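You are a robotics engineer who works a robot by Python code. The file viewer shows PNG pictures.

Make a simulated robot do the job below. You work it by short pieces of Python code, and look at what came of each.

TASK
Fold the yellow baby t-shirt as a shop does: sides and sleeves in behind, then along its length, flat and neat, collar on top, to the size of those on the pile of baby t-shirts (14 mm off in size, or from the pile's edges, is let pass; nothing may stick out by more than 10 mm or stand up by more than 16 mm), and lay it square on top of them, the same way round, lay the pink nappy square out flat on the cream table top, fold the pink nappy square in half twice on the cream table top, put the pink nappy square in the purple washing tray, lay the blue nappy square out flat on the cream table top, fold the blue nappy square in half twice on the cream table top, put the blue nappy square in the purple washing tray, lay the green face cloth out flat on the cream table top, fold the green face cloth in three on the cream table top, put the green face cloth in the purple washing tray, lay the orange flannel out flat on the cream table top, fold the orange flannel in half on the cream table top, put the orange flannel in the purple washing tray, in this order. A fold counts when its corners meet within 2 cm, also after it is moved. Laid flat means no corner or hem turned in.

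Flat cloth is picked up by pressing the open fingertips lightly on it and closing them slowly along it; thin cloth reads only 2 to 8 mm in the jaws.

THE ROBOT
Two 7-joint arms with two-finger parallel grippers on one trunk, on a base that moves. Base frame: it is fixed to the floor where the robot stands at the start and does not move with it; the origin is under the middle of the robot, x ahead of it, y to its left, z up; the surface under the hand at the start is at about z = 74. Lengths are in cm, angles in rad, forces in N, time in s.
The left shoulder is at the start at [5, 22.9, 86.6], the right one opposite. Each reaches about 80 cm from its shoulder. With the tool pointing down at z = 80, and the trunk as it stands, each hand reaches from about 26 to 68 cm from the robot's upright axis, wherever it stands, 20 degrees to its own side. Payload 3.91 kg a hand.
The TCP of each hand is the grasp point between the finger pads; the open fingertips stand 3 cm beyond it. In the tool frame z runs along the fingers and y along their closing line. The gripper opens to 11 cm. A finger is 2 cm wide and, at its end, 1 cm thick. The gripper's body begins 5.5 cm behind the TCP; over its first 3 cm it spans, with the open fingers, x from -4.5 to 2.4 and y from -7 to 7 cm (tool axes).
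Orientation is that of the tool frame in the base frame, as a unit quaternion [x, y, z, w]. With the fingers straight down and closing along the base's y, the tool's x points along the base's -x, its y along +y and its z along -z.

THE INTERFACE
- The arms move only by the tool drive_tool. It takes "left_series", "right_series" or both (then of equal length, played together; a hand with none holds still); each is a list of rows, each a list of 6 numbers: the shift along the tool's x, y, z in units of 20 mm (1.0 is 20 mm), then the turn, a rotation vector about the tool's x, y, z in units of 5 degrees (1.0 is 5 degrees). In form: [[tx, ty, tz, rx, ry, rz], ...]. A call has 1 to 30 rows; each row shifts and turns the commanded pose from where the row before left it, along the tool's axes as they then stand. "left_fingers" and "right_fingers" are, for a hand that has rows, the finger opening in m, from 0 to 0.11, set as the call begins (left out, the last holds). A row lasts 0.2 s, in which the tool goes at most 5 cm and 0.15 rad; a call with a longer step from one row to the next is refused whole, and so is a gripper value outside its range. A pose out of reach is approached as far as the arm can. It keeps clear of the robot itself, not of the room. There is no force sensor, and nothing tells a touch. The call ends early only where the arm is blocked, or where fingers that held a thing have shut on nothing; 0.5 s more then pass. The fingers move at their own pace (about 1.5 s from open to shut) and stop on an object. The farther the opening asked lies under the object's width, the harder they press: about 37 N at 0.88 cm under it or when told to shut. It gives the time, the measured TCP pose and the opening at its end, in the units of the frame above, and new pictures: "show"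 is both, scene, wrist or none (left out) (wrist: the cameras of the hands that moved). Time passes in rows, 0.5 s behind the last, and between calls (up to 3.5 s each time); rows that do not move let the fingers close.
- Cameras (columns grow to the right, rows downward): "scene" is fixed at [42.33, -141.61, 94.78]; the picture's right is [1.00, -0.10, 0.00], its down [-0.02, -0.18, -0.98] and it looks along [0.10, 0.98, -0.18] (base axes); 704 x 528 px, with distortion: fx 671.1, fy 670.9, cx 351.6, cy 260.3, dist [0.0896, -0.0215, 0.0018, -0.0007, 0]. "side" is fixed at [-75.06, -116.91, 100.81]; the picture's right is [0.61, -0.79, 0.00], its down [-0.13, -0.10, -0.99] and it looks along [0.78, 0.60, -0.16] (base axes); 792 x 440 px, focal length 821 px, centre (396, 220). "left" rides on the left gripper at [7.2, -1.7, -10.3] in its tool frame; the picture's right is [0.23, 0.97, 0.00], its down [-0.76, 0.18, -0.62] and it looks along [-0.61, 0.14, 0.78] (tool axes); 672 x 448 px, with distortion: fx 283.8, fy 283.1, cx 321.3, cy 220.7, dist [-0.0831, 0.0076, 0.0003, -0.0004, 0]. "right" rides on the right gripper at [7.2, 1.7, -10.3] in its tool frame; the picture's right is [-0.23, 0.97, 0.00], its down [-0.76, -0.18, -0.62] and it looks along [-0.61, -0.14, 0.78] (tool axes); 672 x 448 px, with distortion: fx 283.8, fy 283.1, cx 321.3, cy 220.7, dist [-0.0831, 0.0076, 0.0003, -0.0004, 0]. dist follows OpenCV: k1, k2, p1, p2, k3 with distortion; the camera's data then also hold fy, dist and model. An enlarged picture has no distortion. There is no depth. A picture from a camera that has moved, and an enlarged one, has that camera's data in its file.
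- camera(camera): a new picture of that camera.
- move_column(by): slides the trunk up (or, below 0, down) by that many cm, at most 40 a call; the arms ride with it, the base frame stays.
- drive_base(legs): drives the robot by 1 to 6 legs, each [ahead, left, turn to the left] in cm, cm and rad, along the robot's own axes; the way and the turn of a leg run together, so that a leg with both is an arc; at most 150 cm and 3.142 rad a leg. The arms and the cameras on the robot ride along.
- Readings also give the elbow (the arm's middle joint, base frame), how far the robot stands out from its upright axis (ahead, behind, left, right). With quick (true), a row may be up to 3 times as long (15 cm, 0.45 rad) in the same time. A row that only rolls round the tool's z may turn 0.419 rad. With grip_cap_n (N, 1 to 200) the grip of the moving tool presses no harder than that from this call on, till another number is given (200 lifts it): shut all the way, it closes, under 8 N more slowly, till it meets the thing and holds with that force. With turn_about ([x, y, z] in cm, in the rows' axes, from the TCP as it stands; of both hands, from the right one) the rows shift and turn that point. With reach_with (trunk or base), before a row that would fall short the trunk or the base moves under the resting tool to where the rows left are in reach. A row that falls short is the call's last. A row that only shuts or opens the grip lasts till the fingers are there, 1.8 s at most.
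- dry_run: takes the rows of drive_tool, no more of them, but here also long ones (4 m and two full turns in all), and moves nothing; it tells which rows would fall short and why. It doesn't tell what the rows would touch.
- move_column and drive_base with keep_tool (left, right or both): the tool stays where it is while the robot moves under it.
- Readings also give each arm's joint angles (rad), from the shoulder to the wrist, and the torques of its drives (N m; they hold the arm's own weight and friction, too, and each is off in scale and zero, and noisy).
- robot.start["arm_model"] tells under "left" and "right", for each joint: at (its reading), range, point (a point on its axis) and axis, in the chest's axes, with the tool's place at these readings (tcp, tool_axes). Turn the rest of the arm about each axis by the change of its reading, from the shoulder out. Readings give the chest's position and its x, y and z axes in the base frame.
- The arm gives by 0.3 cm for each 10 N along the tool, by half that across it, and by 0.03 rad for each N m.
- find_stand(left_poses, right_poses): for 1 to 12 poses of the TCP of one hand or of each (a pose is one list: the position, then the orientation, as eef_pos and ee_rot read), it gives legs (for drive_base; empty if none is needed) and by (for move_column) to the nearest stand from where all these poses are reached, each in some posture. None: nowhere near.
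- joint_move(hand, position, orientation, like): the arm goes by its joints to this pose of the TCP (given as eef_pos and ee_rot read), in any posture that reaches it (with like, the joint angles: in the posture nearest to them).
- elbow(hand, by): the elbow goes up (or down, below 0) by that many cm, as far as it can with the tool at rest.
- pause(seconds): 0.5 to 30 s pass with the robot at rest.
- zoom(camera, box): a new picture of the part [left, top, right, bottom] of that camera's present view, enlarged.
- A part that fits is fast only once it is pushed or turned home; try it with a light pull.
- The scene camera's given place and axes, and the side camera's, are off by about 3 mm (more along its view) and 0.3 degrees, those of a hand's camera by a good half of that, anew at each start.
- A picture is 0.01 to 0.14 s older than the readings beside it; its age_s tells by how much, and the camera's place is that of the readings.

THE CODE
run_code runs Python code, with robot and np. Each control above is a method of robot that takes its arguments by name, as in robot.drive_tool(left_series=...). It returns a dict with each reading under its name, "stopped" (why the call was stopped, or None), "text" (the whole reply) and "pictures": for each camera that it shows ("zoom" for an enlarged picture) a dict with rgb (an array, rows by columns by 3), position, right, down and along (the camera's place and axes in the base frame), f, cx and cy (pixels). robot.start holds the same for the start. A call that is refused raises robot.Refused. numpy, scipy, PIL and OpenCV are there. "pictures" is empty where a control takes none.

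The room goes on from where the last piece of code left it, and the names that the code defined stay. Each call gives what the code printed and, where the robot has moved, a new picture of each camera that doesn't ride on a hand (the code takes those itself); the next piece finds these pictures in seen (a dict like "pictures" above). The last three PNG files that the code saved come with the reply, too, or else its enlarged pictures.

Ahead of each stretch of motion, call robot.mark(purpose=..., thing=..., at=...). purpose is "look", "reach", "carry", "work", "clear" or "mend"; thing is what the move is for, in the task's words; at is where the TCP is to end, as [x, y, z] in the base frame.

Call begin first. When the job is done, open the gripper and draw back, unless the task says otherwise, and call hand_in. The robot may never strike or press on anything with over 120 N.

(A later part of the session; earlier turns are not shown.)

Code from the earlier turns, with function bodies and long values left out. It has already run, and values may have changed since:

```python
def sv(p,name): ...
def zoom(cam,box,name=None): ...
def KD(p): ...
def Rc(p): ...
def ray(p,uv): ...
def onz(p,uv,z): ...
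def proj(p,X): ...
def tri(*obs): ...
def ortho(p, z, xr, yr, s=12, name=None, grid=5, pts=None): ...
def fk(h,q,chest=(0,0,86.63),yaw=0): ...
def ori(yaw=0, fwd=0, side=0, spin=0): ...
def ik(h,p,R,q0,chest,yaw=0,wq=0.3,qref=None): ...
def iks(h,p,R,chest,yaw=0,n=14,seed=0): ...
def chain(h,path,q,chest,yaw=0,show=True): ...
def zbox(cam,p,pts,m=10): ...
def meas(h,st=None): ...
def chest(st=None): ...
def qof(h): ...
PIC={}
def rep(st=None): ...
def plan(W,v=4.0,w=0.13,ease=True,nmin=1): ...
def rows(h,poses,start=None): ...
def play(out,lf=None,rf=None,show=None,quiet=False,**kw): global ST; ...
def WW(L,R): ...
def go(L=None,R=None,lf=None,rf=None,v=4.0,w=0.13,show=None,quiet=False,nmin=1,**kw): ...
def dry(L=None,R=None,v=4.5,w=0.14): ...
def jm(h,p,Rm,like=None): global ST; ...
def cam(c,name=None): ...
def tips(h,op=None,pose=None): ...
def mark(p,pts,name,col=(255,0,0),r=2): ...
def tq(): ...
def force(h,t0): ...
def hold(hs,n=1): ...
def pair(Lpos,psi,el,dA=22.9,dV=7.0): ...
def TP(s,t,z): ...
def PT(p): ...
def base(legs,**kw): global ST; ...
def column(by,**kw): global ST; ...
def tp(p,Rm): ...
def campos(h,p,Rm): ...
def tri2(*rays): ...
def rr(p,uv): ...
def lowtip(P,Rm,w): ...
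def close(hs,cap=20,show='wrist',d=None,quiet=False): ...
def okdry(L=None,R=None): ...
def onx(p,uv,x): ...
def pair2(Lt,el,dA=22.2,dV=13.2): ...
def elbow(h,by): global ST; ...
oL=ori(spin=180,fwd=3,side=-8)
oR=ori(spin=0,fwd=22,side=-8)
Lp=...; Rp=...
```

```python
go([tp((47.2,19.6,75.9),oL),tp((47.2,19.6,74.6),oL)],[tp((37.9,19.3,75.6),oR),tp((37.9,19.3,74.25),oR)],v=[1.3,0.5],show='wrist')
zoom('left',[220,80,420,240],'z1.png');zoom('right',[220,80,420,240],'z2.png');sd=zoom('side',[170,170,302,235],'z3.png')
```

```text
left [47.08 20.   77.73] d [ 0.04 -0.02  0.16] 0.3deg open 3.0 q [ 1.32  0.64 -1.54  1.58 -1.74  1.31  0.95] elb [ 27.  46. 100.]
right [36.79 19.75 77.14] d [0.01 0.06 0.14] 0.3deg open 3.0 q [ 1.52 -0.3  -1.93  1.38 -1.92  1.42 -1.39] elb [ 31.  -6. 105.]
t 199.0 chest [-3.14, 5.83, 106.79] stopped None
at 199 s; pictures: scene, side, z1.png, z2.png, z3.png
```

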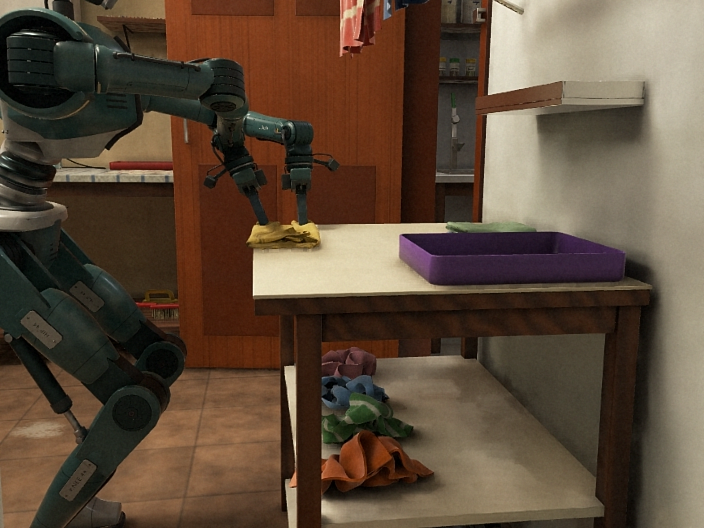

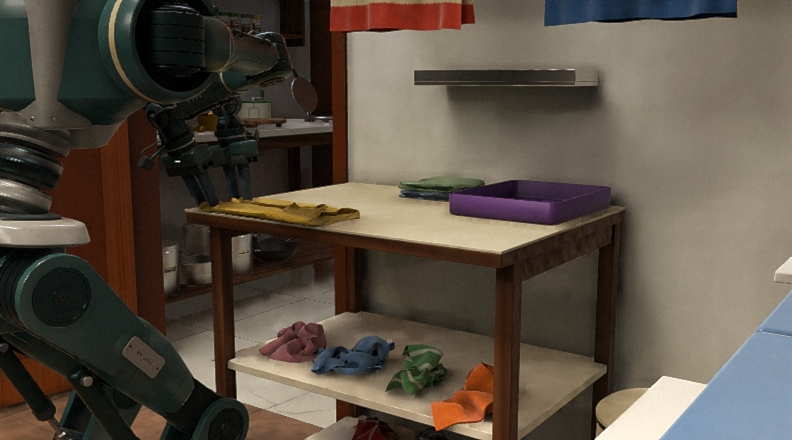

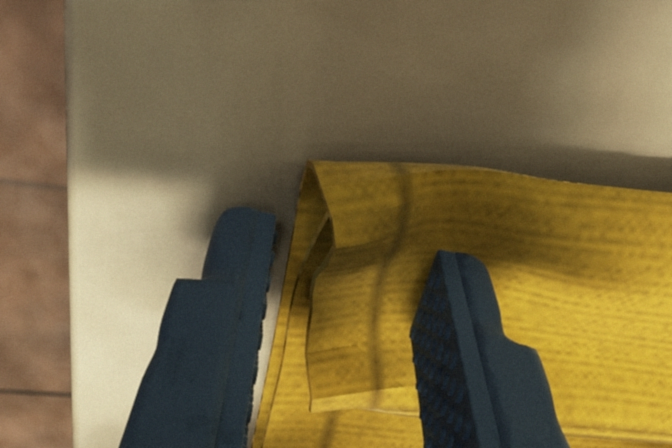

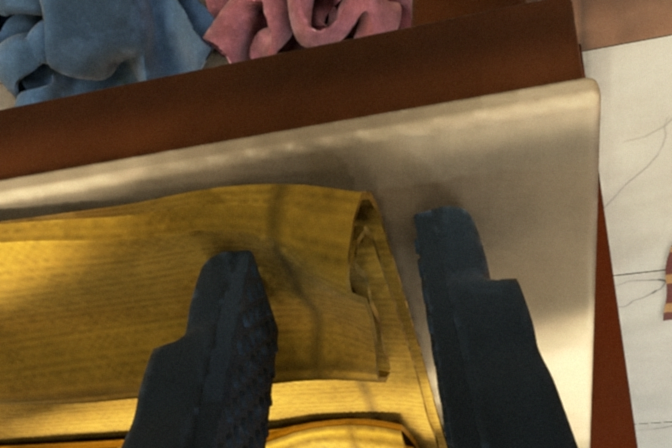

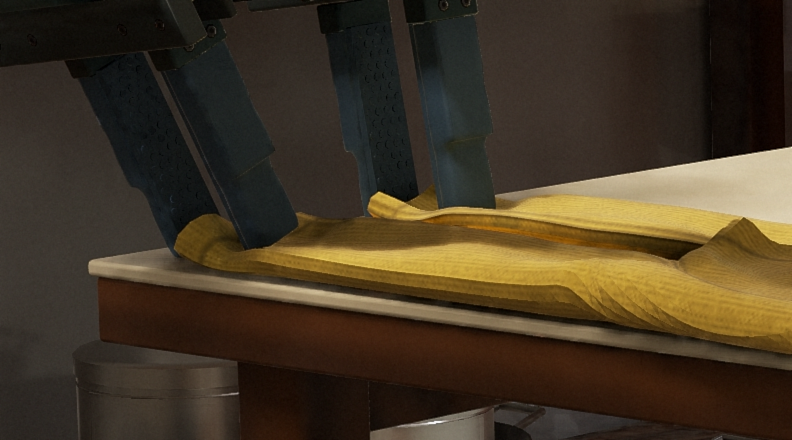

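```python
close(['left','right'],cap=20,d={'left':(0,-0.8,-0.05),'right':(0,-0.8,-0.05)})
zoom('left',[220,80,420,240],'z1.png');zoom('right',[220,80,420,240],'z2.png');sd=zoom('side',[170,170,302,235],'z3.png')
```

```text
left [47.05 19.2  77.71] d [ 0.01 -0.02  0.19] 0.3deg open 0.45 q [ 1.32  0.62 -1.53  1.57 -1.74  1.31  0.95] elb [ 27.  45. 100.]
right [36.79 18.94 77.16] d [0.01 0.05 0.21] 0.5deg open 0.42 q [ 1.53 -0.27 -1.93  1.42 -1.93  1.42 -1.37] elb [ 31.  -7. 105.]
t 201.0 chest [-3.17, 5.82, 106.78] stopped None
at 201 s; pictures: scene, side, z1.png, z2.png, z3.png
```

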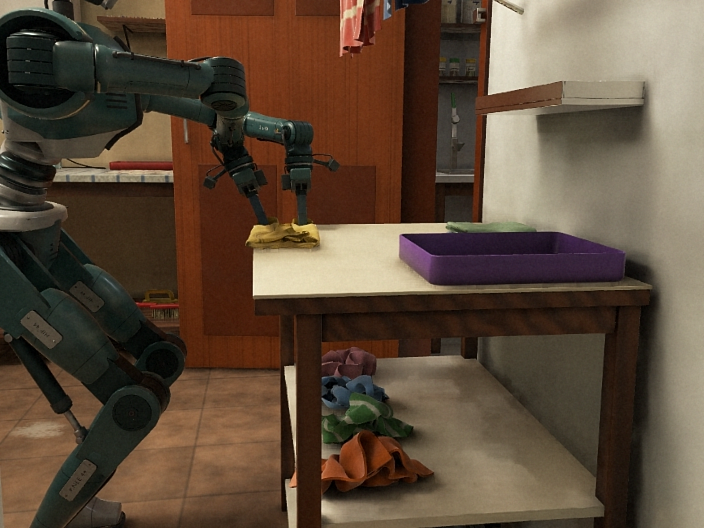

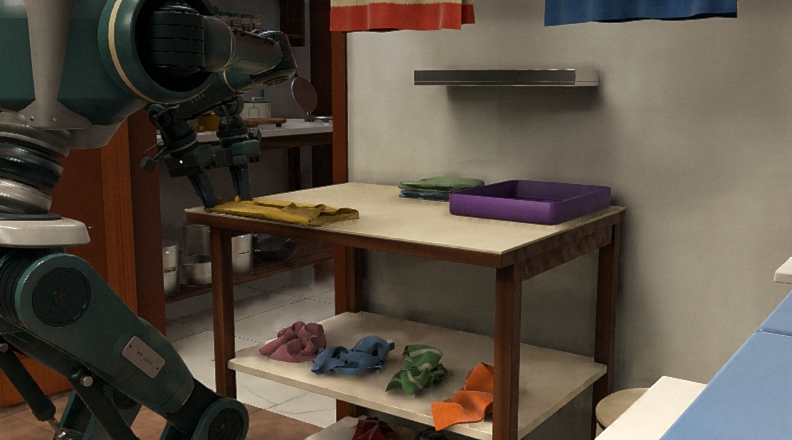

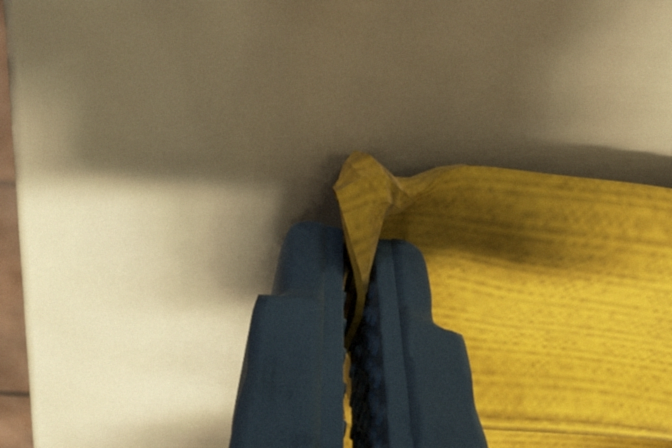

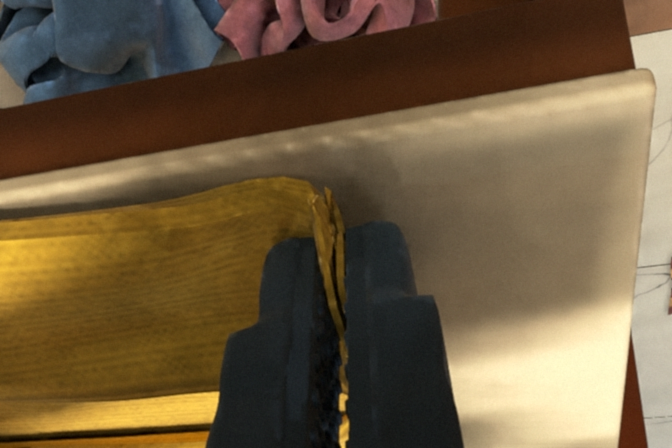

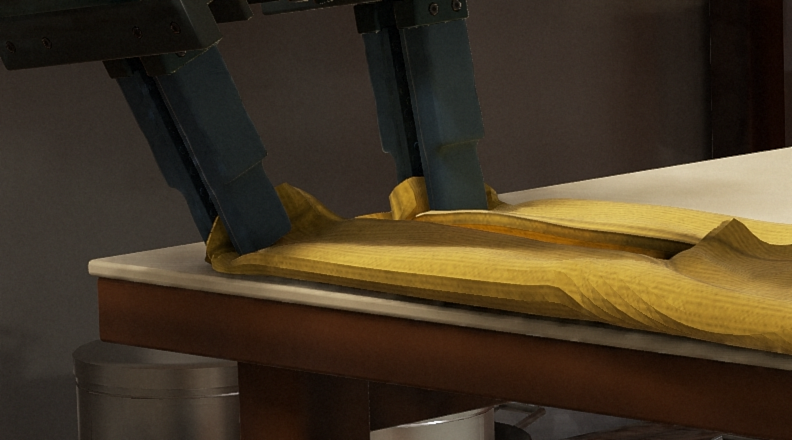

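```python
def duo(pts,xl=47.2,xr=37.9,fl=3,fr=22,dy=-0.3,dz=-0.35):
    return [tp((xl,y,z),ori(spin=180,fwd=fl,side=s)) for y,z,s in pts],[tp((xr,y+dy,z+dz),ori(spin=0,fwd=fr,side=s)) for y,z,s in pts]
Lp,Rp=duo([(17.4,79.5,-8),(14.2,85,-6),(9.8,88.6,0)])
if okdry(Lp,Rp):
    robot.mark(purpose='work',thing='yellow baby t-shirt',at=[47,-11,79.5])
    go(Lp,Rp,v=[1.6,2.2,2.2],show='wrist')
    sd=zoom('side',[170,120,380,240],'z3.png');zoom('scene',[220,130,380,262],'z1.png')
```

```text
left [47.04  9.76 91.65] d [-0.   -0.04  0.05] 0.1deg open 0.42 q [ 1.59  0.3  -1.47  1.45 -1.62  1.66  1.14] elb [ 32.  36. 108.]
right [36.77  9.44 91.11] d [-0.01 -0.06  0.08] 0.3deg open 0.39 q [ 1.78  0.17 -1.69  1.91 -1.78  1.49 -1.38] elb [ 32. -20. 113.]
t 203.4 chest [-3.12, 5.81, 106.77] stopped None
at 204 s; pictures: scene, side, z3.png, z1.png
```

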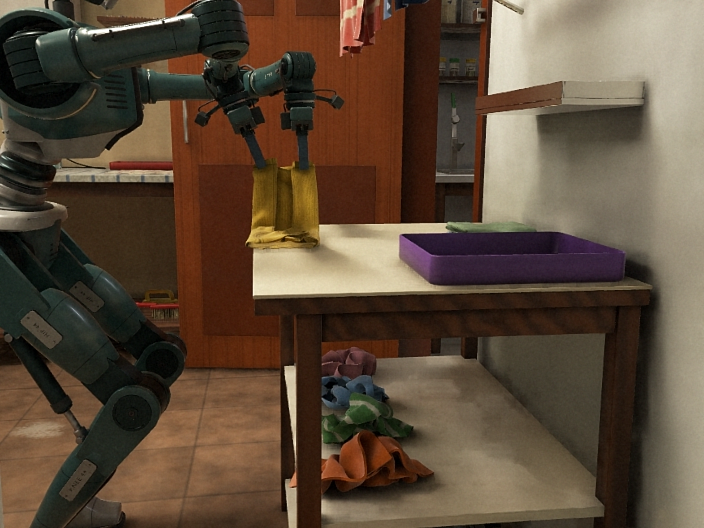

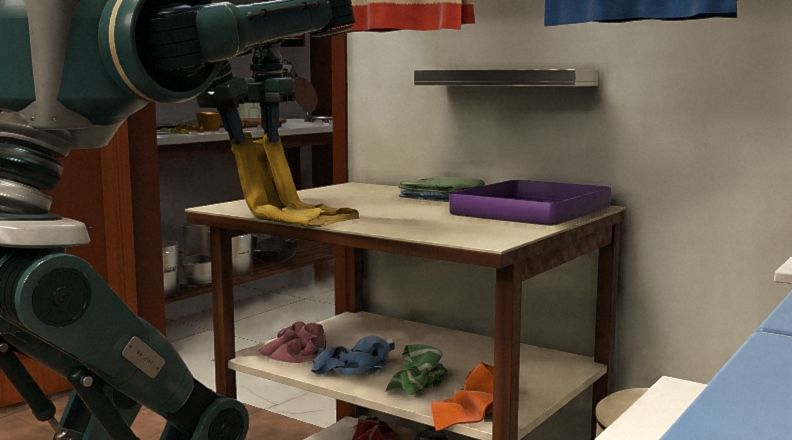

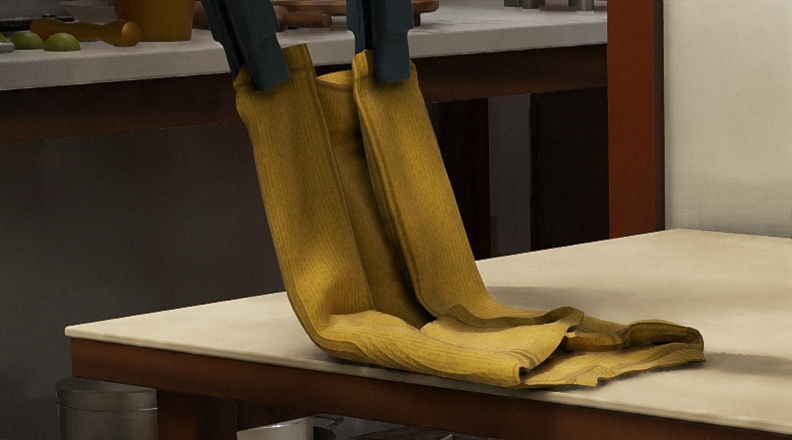

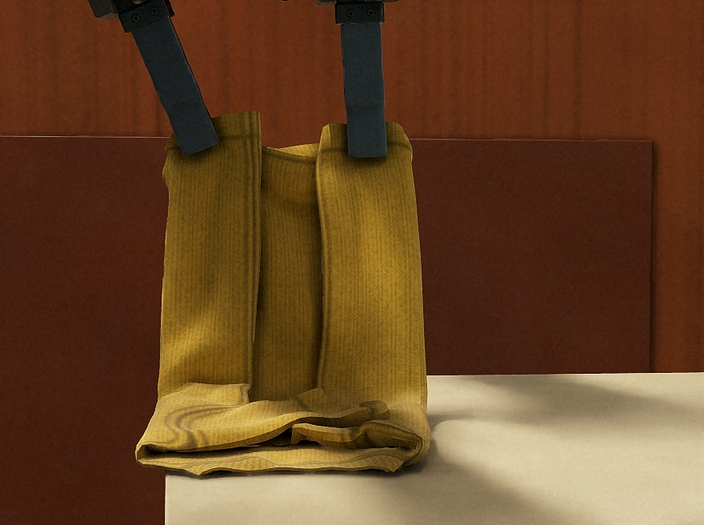

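```python
base([[0,-12,0]])
Lp,Rp=duo([(-6.3,84.8,16),(-8.7,80.5,28),(-9.5,77.6,34)])
if okdry(Lp,Rp):
    go(Lp,Rp,v=[2,2,1.4],w=0.1,show='wrist')
    ortho(PIC['left'],75.5,(30,56),(-20,8),28,'a.png',grid=2);ortho(PIC['right'],75.5,(30,56),(-20,8),28,'b.png',grid=2)
    sd=zoom('side',[230,160,380,240],'z3.png')
```

```text
[-3.11, -6.22, 0.0] [60.0, 30.0, 36.0, 32.0]
left [47.06 -2.56 91.62] d [0. 0. 0.] 0.0deg open 0.42 q [ 1.59  0.3  -1.47  1.45 -1.62  1.65  1.14] elb [ 32.  24. 108.]
right [36.79 -2.86 91.06] d [0. 0. 0.] 0.0deg open 0.39 q [ 1.78  0.17 -1.69  1.91 -1.78  1.49 -1.38] elb [ 32. -32. 113.]
t 205.4 chest [-3.1, -6.47, 106.76] stopped None
left [ 47.04 -11.22  80.12] d [-0.   -0.04  0.04] 0.3deg open 0.42 q [ 1.41 -0.41 -1.78  0.61 -1.88  1.84  1.  ] elb [ 29.   2. 102.]
right [ 36.92 -11.37  79.61] d [ 0.14 -0.01  0.05] 0.2deg open 0.36 q [ 1.35  0.79 -1.79  2.18 -2.38  0.78 -1.34] elb [ 24. -50. 101.]
t 208.4 chest [-3.09, -6.51, 106.77] stopped None
at 208 s; pictures: scene, side, a.png, b.png, z3.png
```

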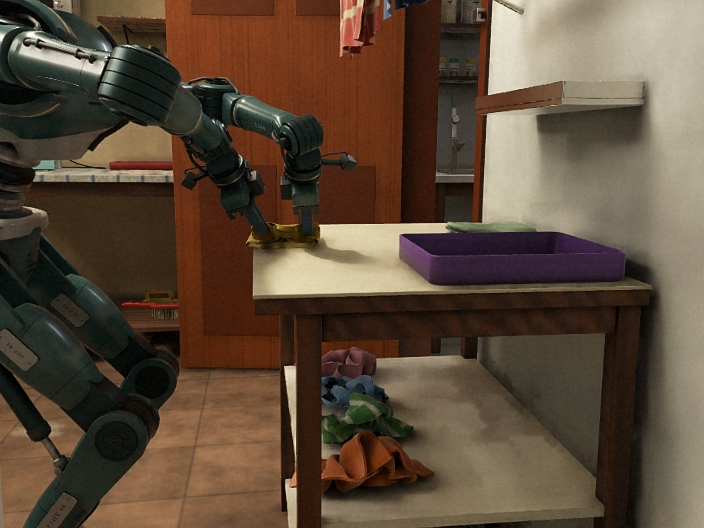

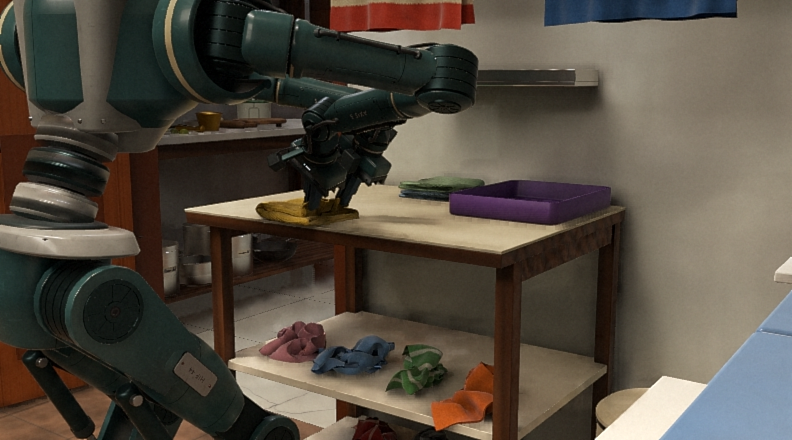

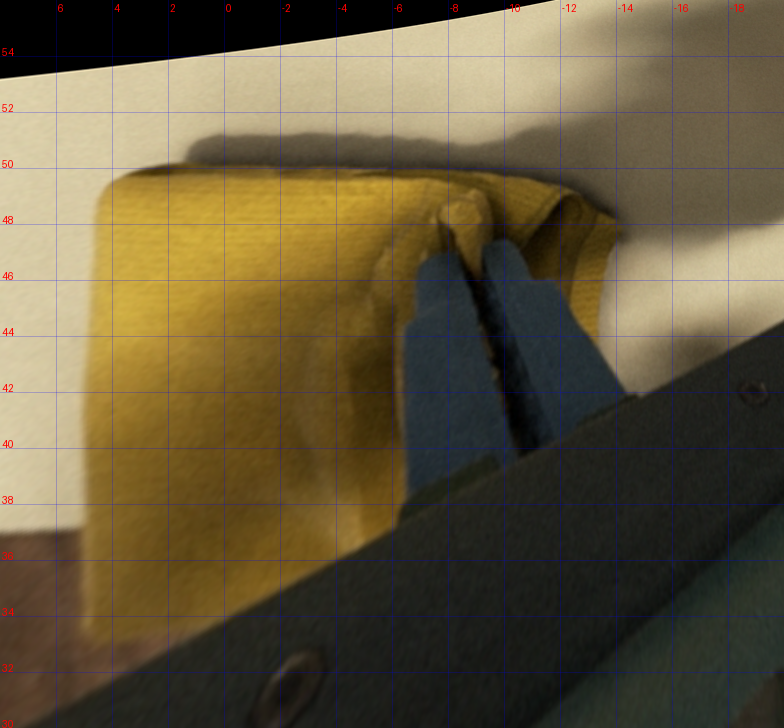

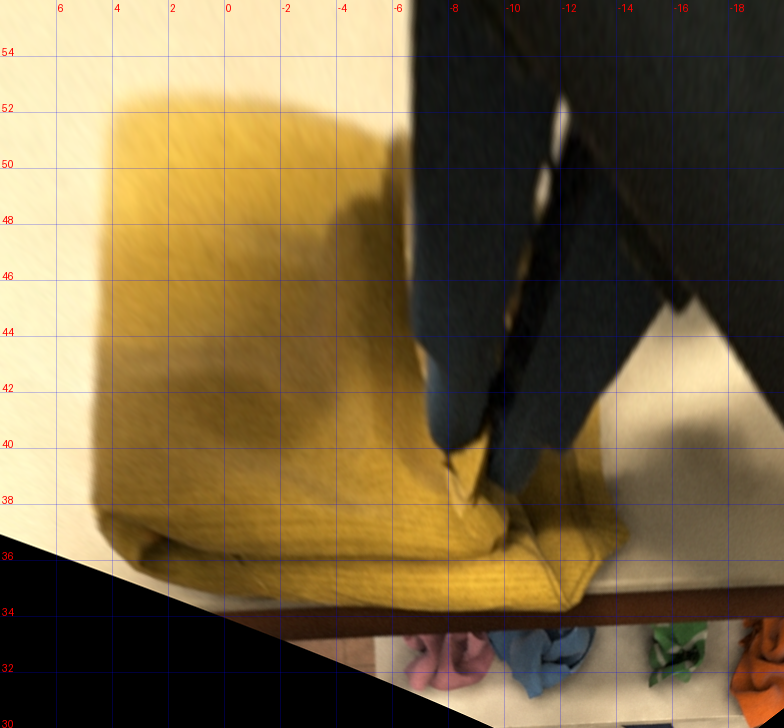

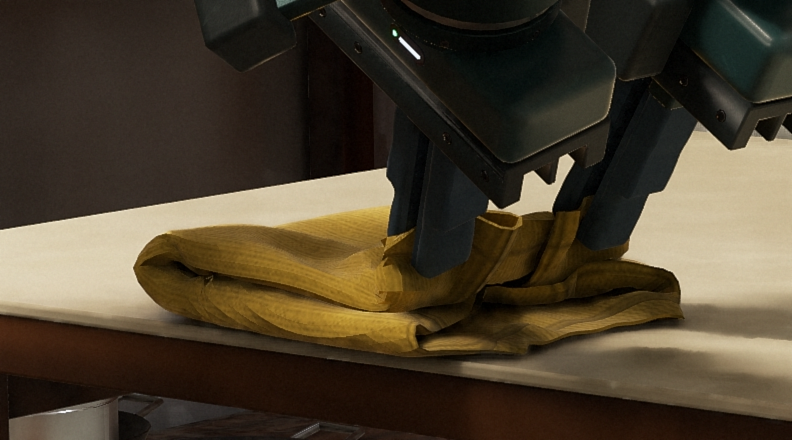

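```python
robot.mark(purpose='clear',thing='yellow baby t-shirt',at=[47,-12,84])
Lp,Rp=duo([(-9.6,77.7,34)])
play({'left':Lp*2,'right':Rp*2},lf=2.4,rf=2.4,quiet=True,grip_cap_n=200)
Lp,Rp=duo([(-10.6,77.3,22),(-12.2,76.7,8),(-13.3,76.5,0),(-12,81,0)])
if okdry(Lp,Rp):
    go(Lp,Rp,v=[1.1,1.1,1,2],w=0.11,show='wrist')
    ortho(PIC['left'],76.3,(30,56),(-20,8),28,'a.png',grid=2)
    sd=zoom('side',[230,160,380,240],'z3.png');zoom('scene',[225,190,345,265],'z1.png')
```

```text
left [ 47.07 -12.02  84.03] d [ 0.03 -0.02  0.03] 0.2deg open 2.44 q [ 1.4   0.01 -1.44  1.2  -1.82  1.6   1.17] elb [ 33.  15. 102.]
right [ 36.78 -12.32  83.49] d [ 0.   -0.02  0.06] 0.4deg open 2.38 q [ 1.62  0.47 -1.83  2.13 -2.05  1.4  -1.4 ] elb [ 30. -42. 108.]
t 211.5 chest [-3.1, -6.51, 106.8] stopped None
at 212 s; pictures: scene, side, a.png, z3.png, z1.png
```

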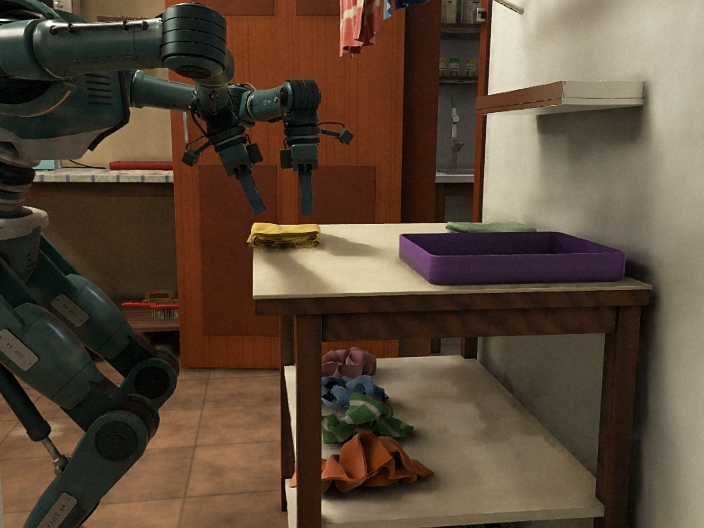

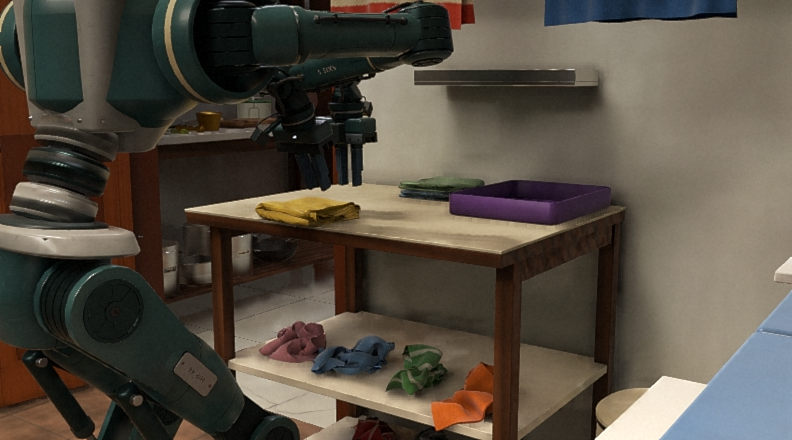

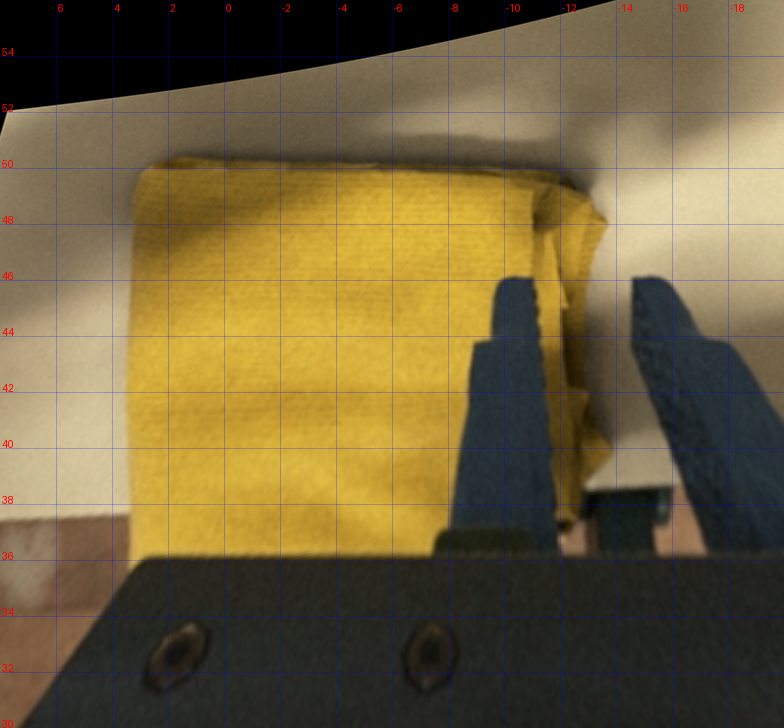

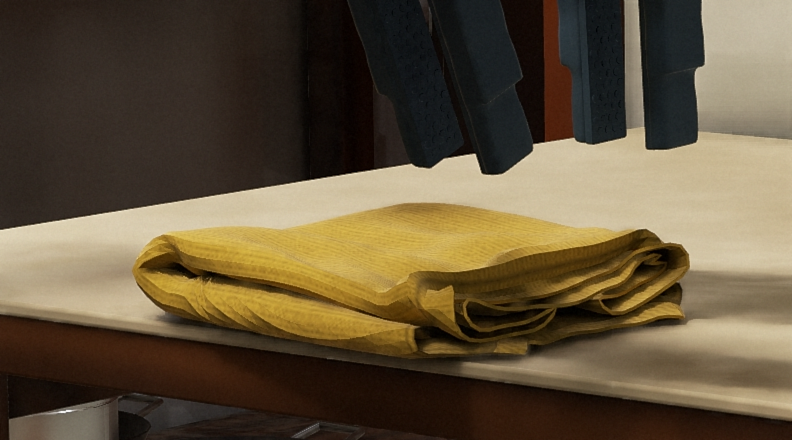

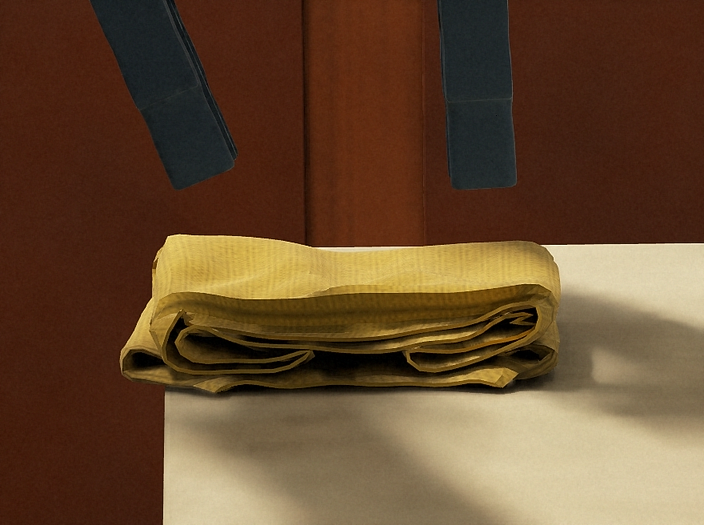

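```python
robot.mark(purpose='reach',thing='yellow baby t-shirt',at=[47.2,2.4,78.7])
Lp,Rp=duo([(-4,81.5,-12),(1.3,79.5,-30)],dz=-0.25)
if okdry(Lp,Rp):
    go(Lp,Rp,lf=5.5,rf=5.5,v=2.5,show='wrist')
    ortho(PIC['left'],75.7,(30,56),(-18,10),28,'a.png',grid=2);ortho(PIC['right'],75.7,(30,56),(-18,10),28,'b.png',grid=2)
    sd=zoom('side',[220,160,370,240],'z3.png')
```

```text
left [47.13  2.77 82.1 ] d [ 0.09 -0.03  0.01] 0.3deg open 5.52 q [ 1.12  0.66 -1.2   1.61 -1.61  1.24  0.84] elb [25. 34. 96.]
right [36.77  2.37 81.65] d [-0.01 -0.02 -0.01] 0.2deg open 5.46 q [ 1.59 -0.34 -1.92  1.35 -1.81  1.78 -1.55] elb [ 30. -17. 107.]
t 213.6 chest [-3.1, -6.52, 106.81] stopped None
at 214 s; pictures: scene, side, a.png, b.png, z3.png
```

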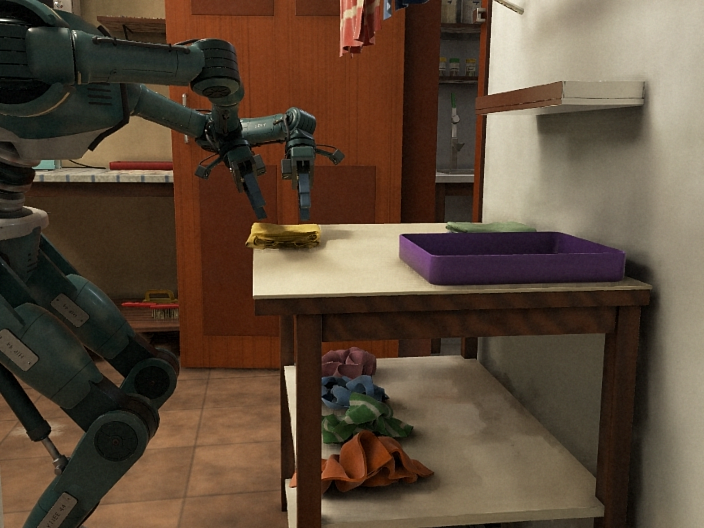

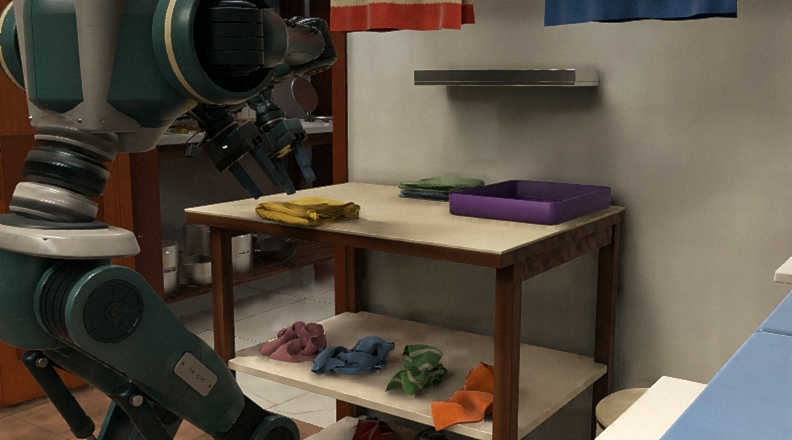

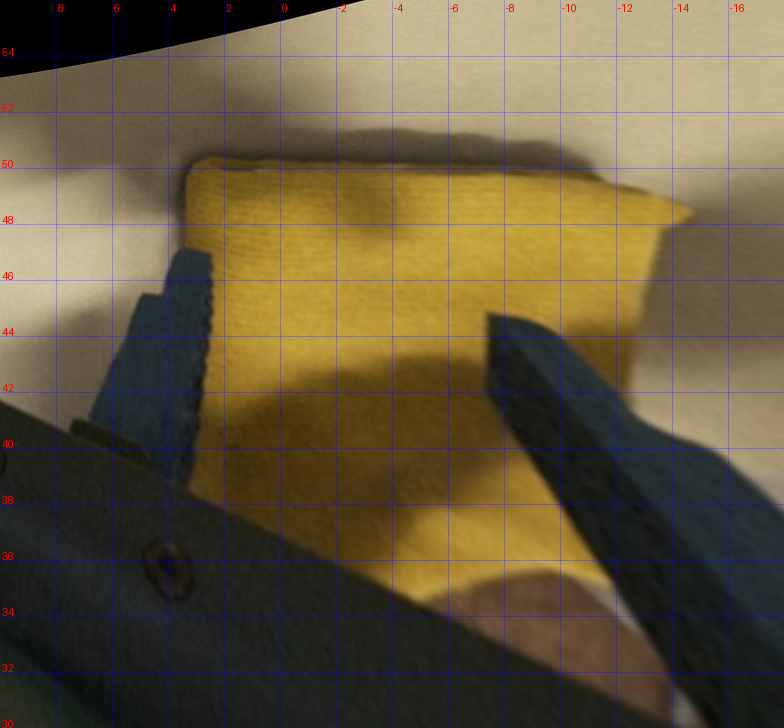

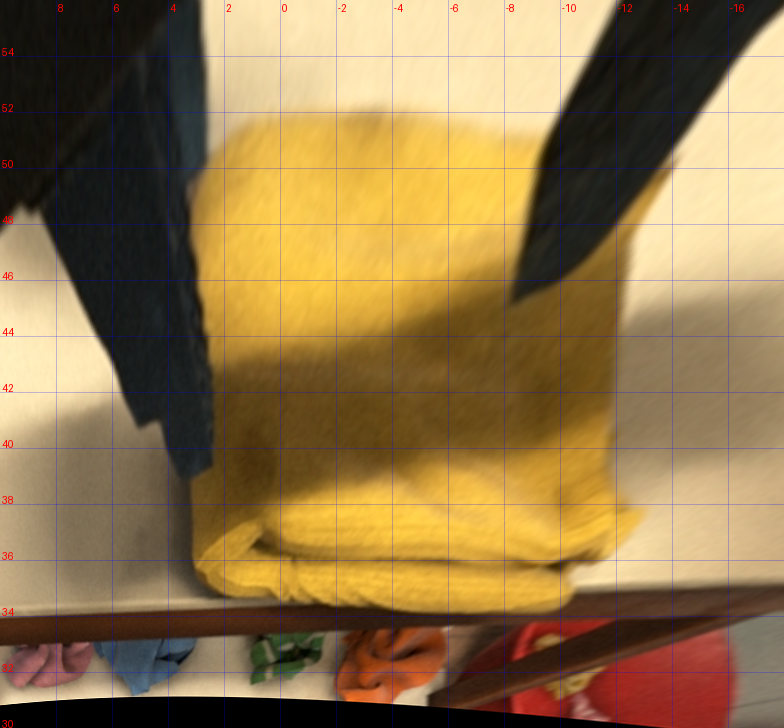

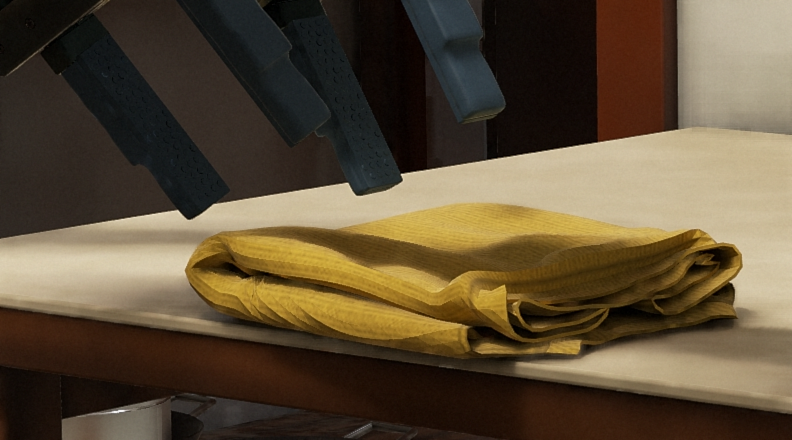

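```python
Lp,Rp=duo([(2.0,77.7,-30),(1.1,76.2,-30)],dz=-0.25,xl=47.4,xr=37.9)
go(Lp,Rp,v=[1.3,0.7],quiet=False)
close(['left','right'],cap=20,d={'left':(0,-0.35,-0.85),'right':(0,-0.35,-0.85)})
zoom('left',[220,80,420,240],'z1.png');zoom('right',[220,80,420,240],'z2.png');sd=zoom('side',[220,160,370,240],'z3.png')
```

```text
left [47.24  2.64 78.83] d [-0.    0.04  0.04] 0.3deg open 5.52 q [ 1.08  0.64 -1.22  1.56 -1.64  1.19  0.8 ] elb [25. 33. 95.]
right [36.79  2.16 78.39] d [ 0.01 -0.03  0.03] 0.3deg open 5.46 q [ 1.53 -0.35 -1.97  1.32 -1.85  1.72 -1.54] elb [ 30. -17. 105.]
t 215.0 chest [-3.1, -6.51, 106.81] stopped None
left [47.3   2.25 78.18] d [0.06 0.   0.24] 0.4deg open 0.73 q [ 1.07  0.63 -1.23  1.55 -1.65  1.17  0.8 ] elb [25. 33. 95.]
right [36.82  1.83 77.64] d [ 0.04 -0.01  0.13] 0.3deg open 0.76 q [ 1.52 -0.35 -1.99  1.32 -1.86  1.71 -1.53] elb [ 30. -17. 104.]
t 219.9 chest [-3.14, -6.51, 106.81] stopped None
at 220 s; pictures: scene, side, z1.png, z2.png, z3.png
```

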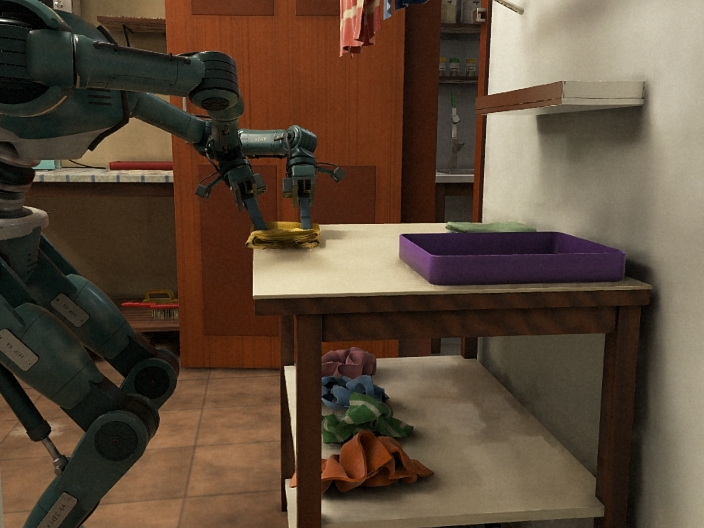

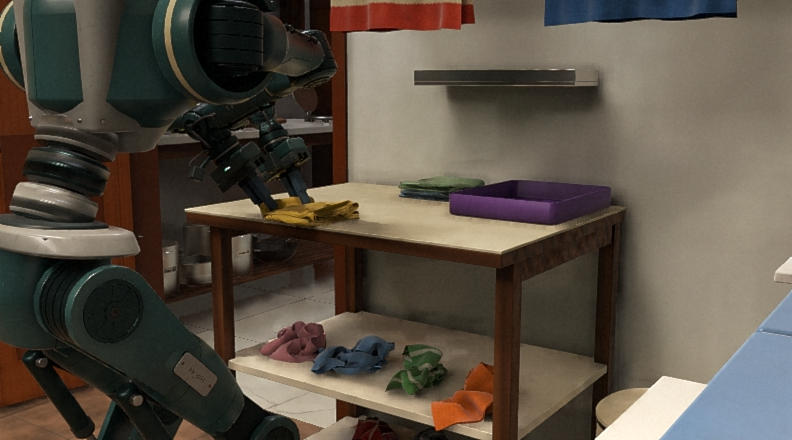

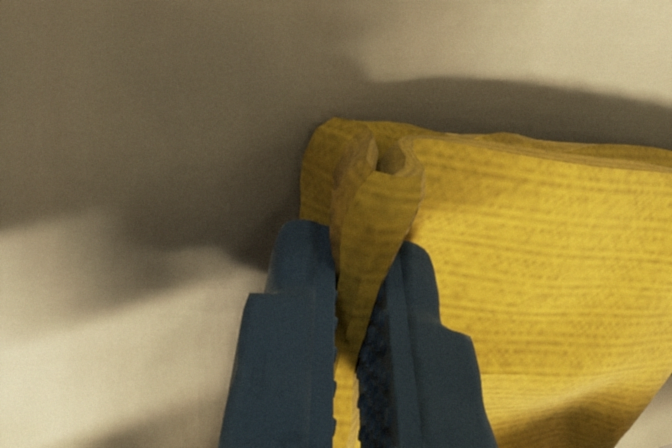

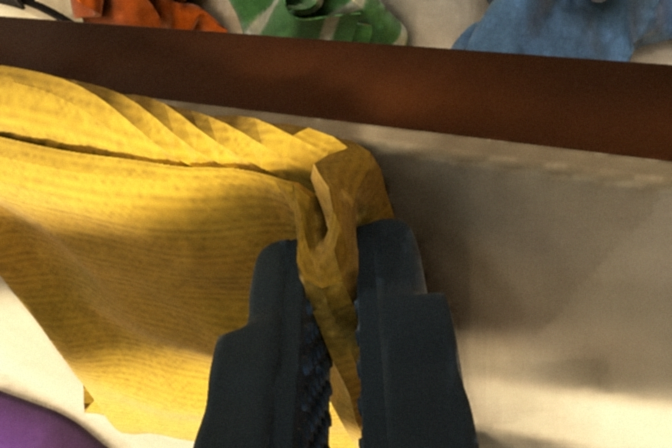

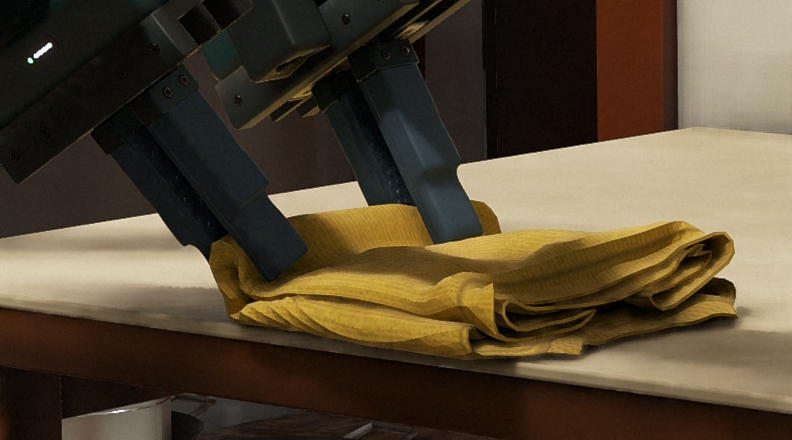

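```python
Lp,Rp=duo([(2,79.5,-26),(6,85.5,-14),(10.5,90.5,-2)],dz=-0.35,xl=47.4,xr=37.9)
for W_ in (Lp,Rp):
    for i,dx in enumerate((0,-0.8,-2.4)): W_[i]=(W_[i][0]+np.array([dx,0,0]),W_[i][1])
if okdry(Lp,Rp):
    robot.mark(purpose='work',thing='yellow baby t-shirt',at=[45,-10,79])
    go(Lp,Rp,v=[1.5,2,1.8],w=0.09,show='wrist',grip_cap_n=30)
    sd=zoom('side',[150,110,340,235],'z3.png');zoom('scene',[205,130,355,262],'z1.png');sv(PIC['right'],'r.png')
```

```text
left [44.94 10.55 93.55] d [ 0.1  -0.05  0.06] 0.2deg open 0.64 q [ 1.47  0.7  -1.26  1.72 -1.63  1.77  1.01] elb [ 27.  35. 105.]
right [34.49 10.23 92.98] d [ 0.11 -0.07  0.05] 0.2deg open 0.73 q [ 1.74 -0.28 -1.58  1.48 -1.78  1.63 -1.4 ] elb [ 31. -19. 112.]
t 223.1 chest [-3.09, -6.52, 106.81] stopped None
at 224 s; pictures: scene, side, z3.png, z1.png, r.png
```

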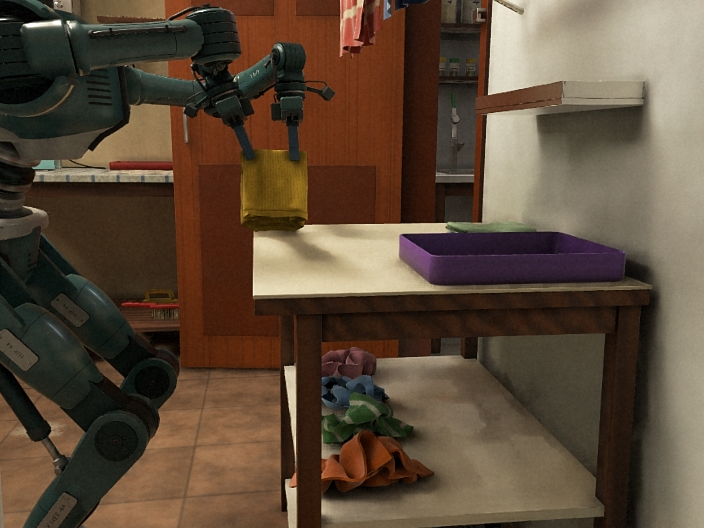

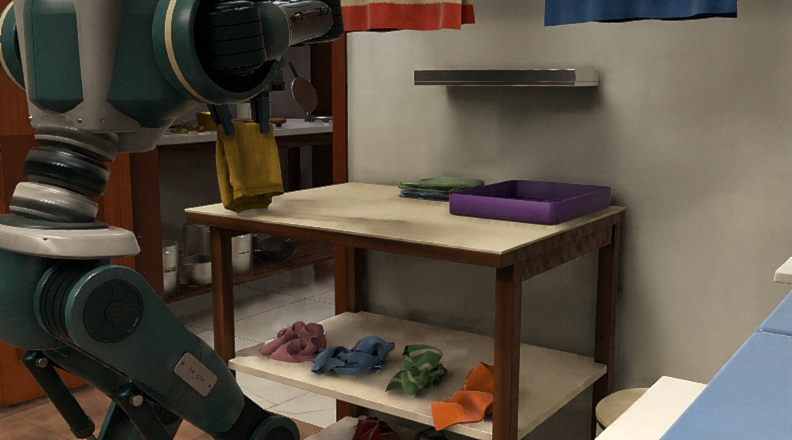

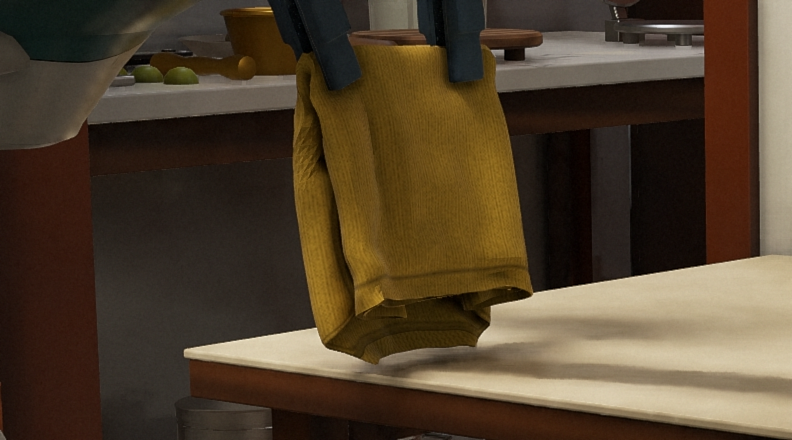

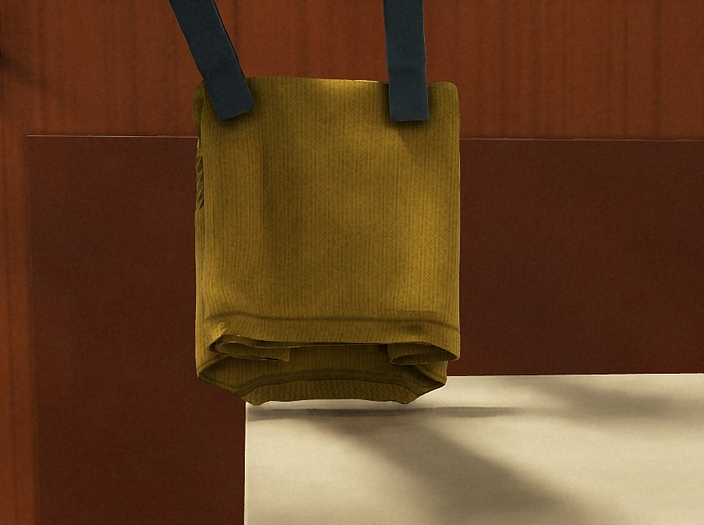

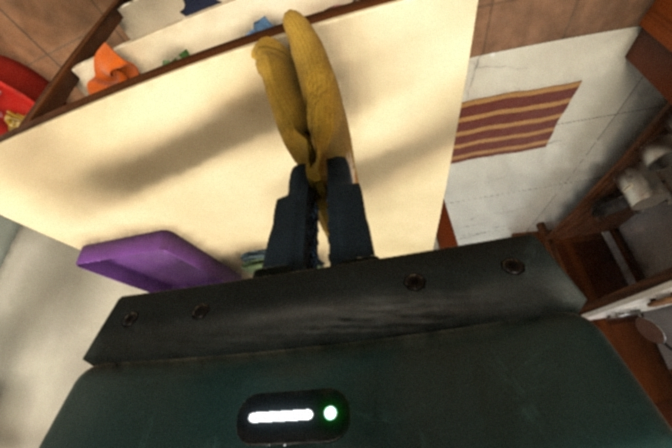

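```python
Lp,Rp=duo([(6,88.7,6),(1,85.2,15),(-4,81,25),(-7.4,78,32),(-9.3,76.3,34)],dz=-0.35,xl=44.7,xr=35.2)
if okdry(Lp,Rp):
    go(Lp,Rp,v=[1.8,1.8,1.8,1.5,1.1],w=0.09,show='wrist')
    sd=zoom('side',[190,150,370,240],'z3.png');zoom('scene',[215,180,345,265],'z1.png');ortho(PIC['left'],76,(28,54),(-14,14),28,'a.png',grid=2)
```

```text
left [ 44.58 -11.01  78.82] d [ 0.04 -0.03  0.04] 0.1deg open 0.64 q [ 1.46 -0.35 -1.92  0.8  -1.72  1.8   1.14] elb [ 30.   4. 103.]
right [ 34.18 -11.22  78.3 ] d [ 0.1  -0.06  0.04] 0.2deg open 0.7 q [ 1.25  0.8  -1.77  2.25 -2.5   0.84 -1.28] elb [ 24. -50.  99.]
t 228.5 chest [-3.13, -6.53, 106.85] stopped None
at 229 s; pictures: scene, side, z3.png, z1.png, a.png
```

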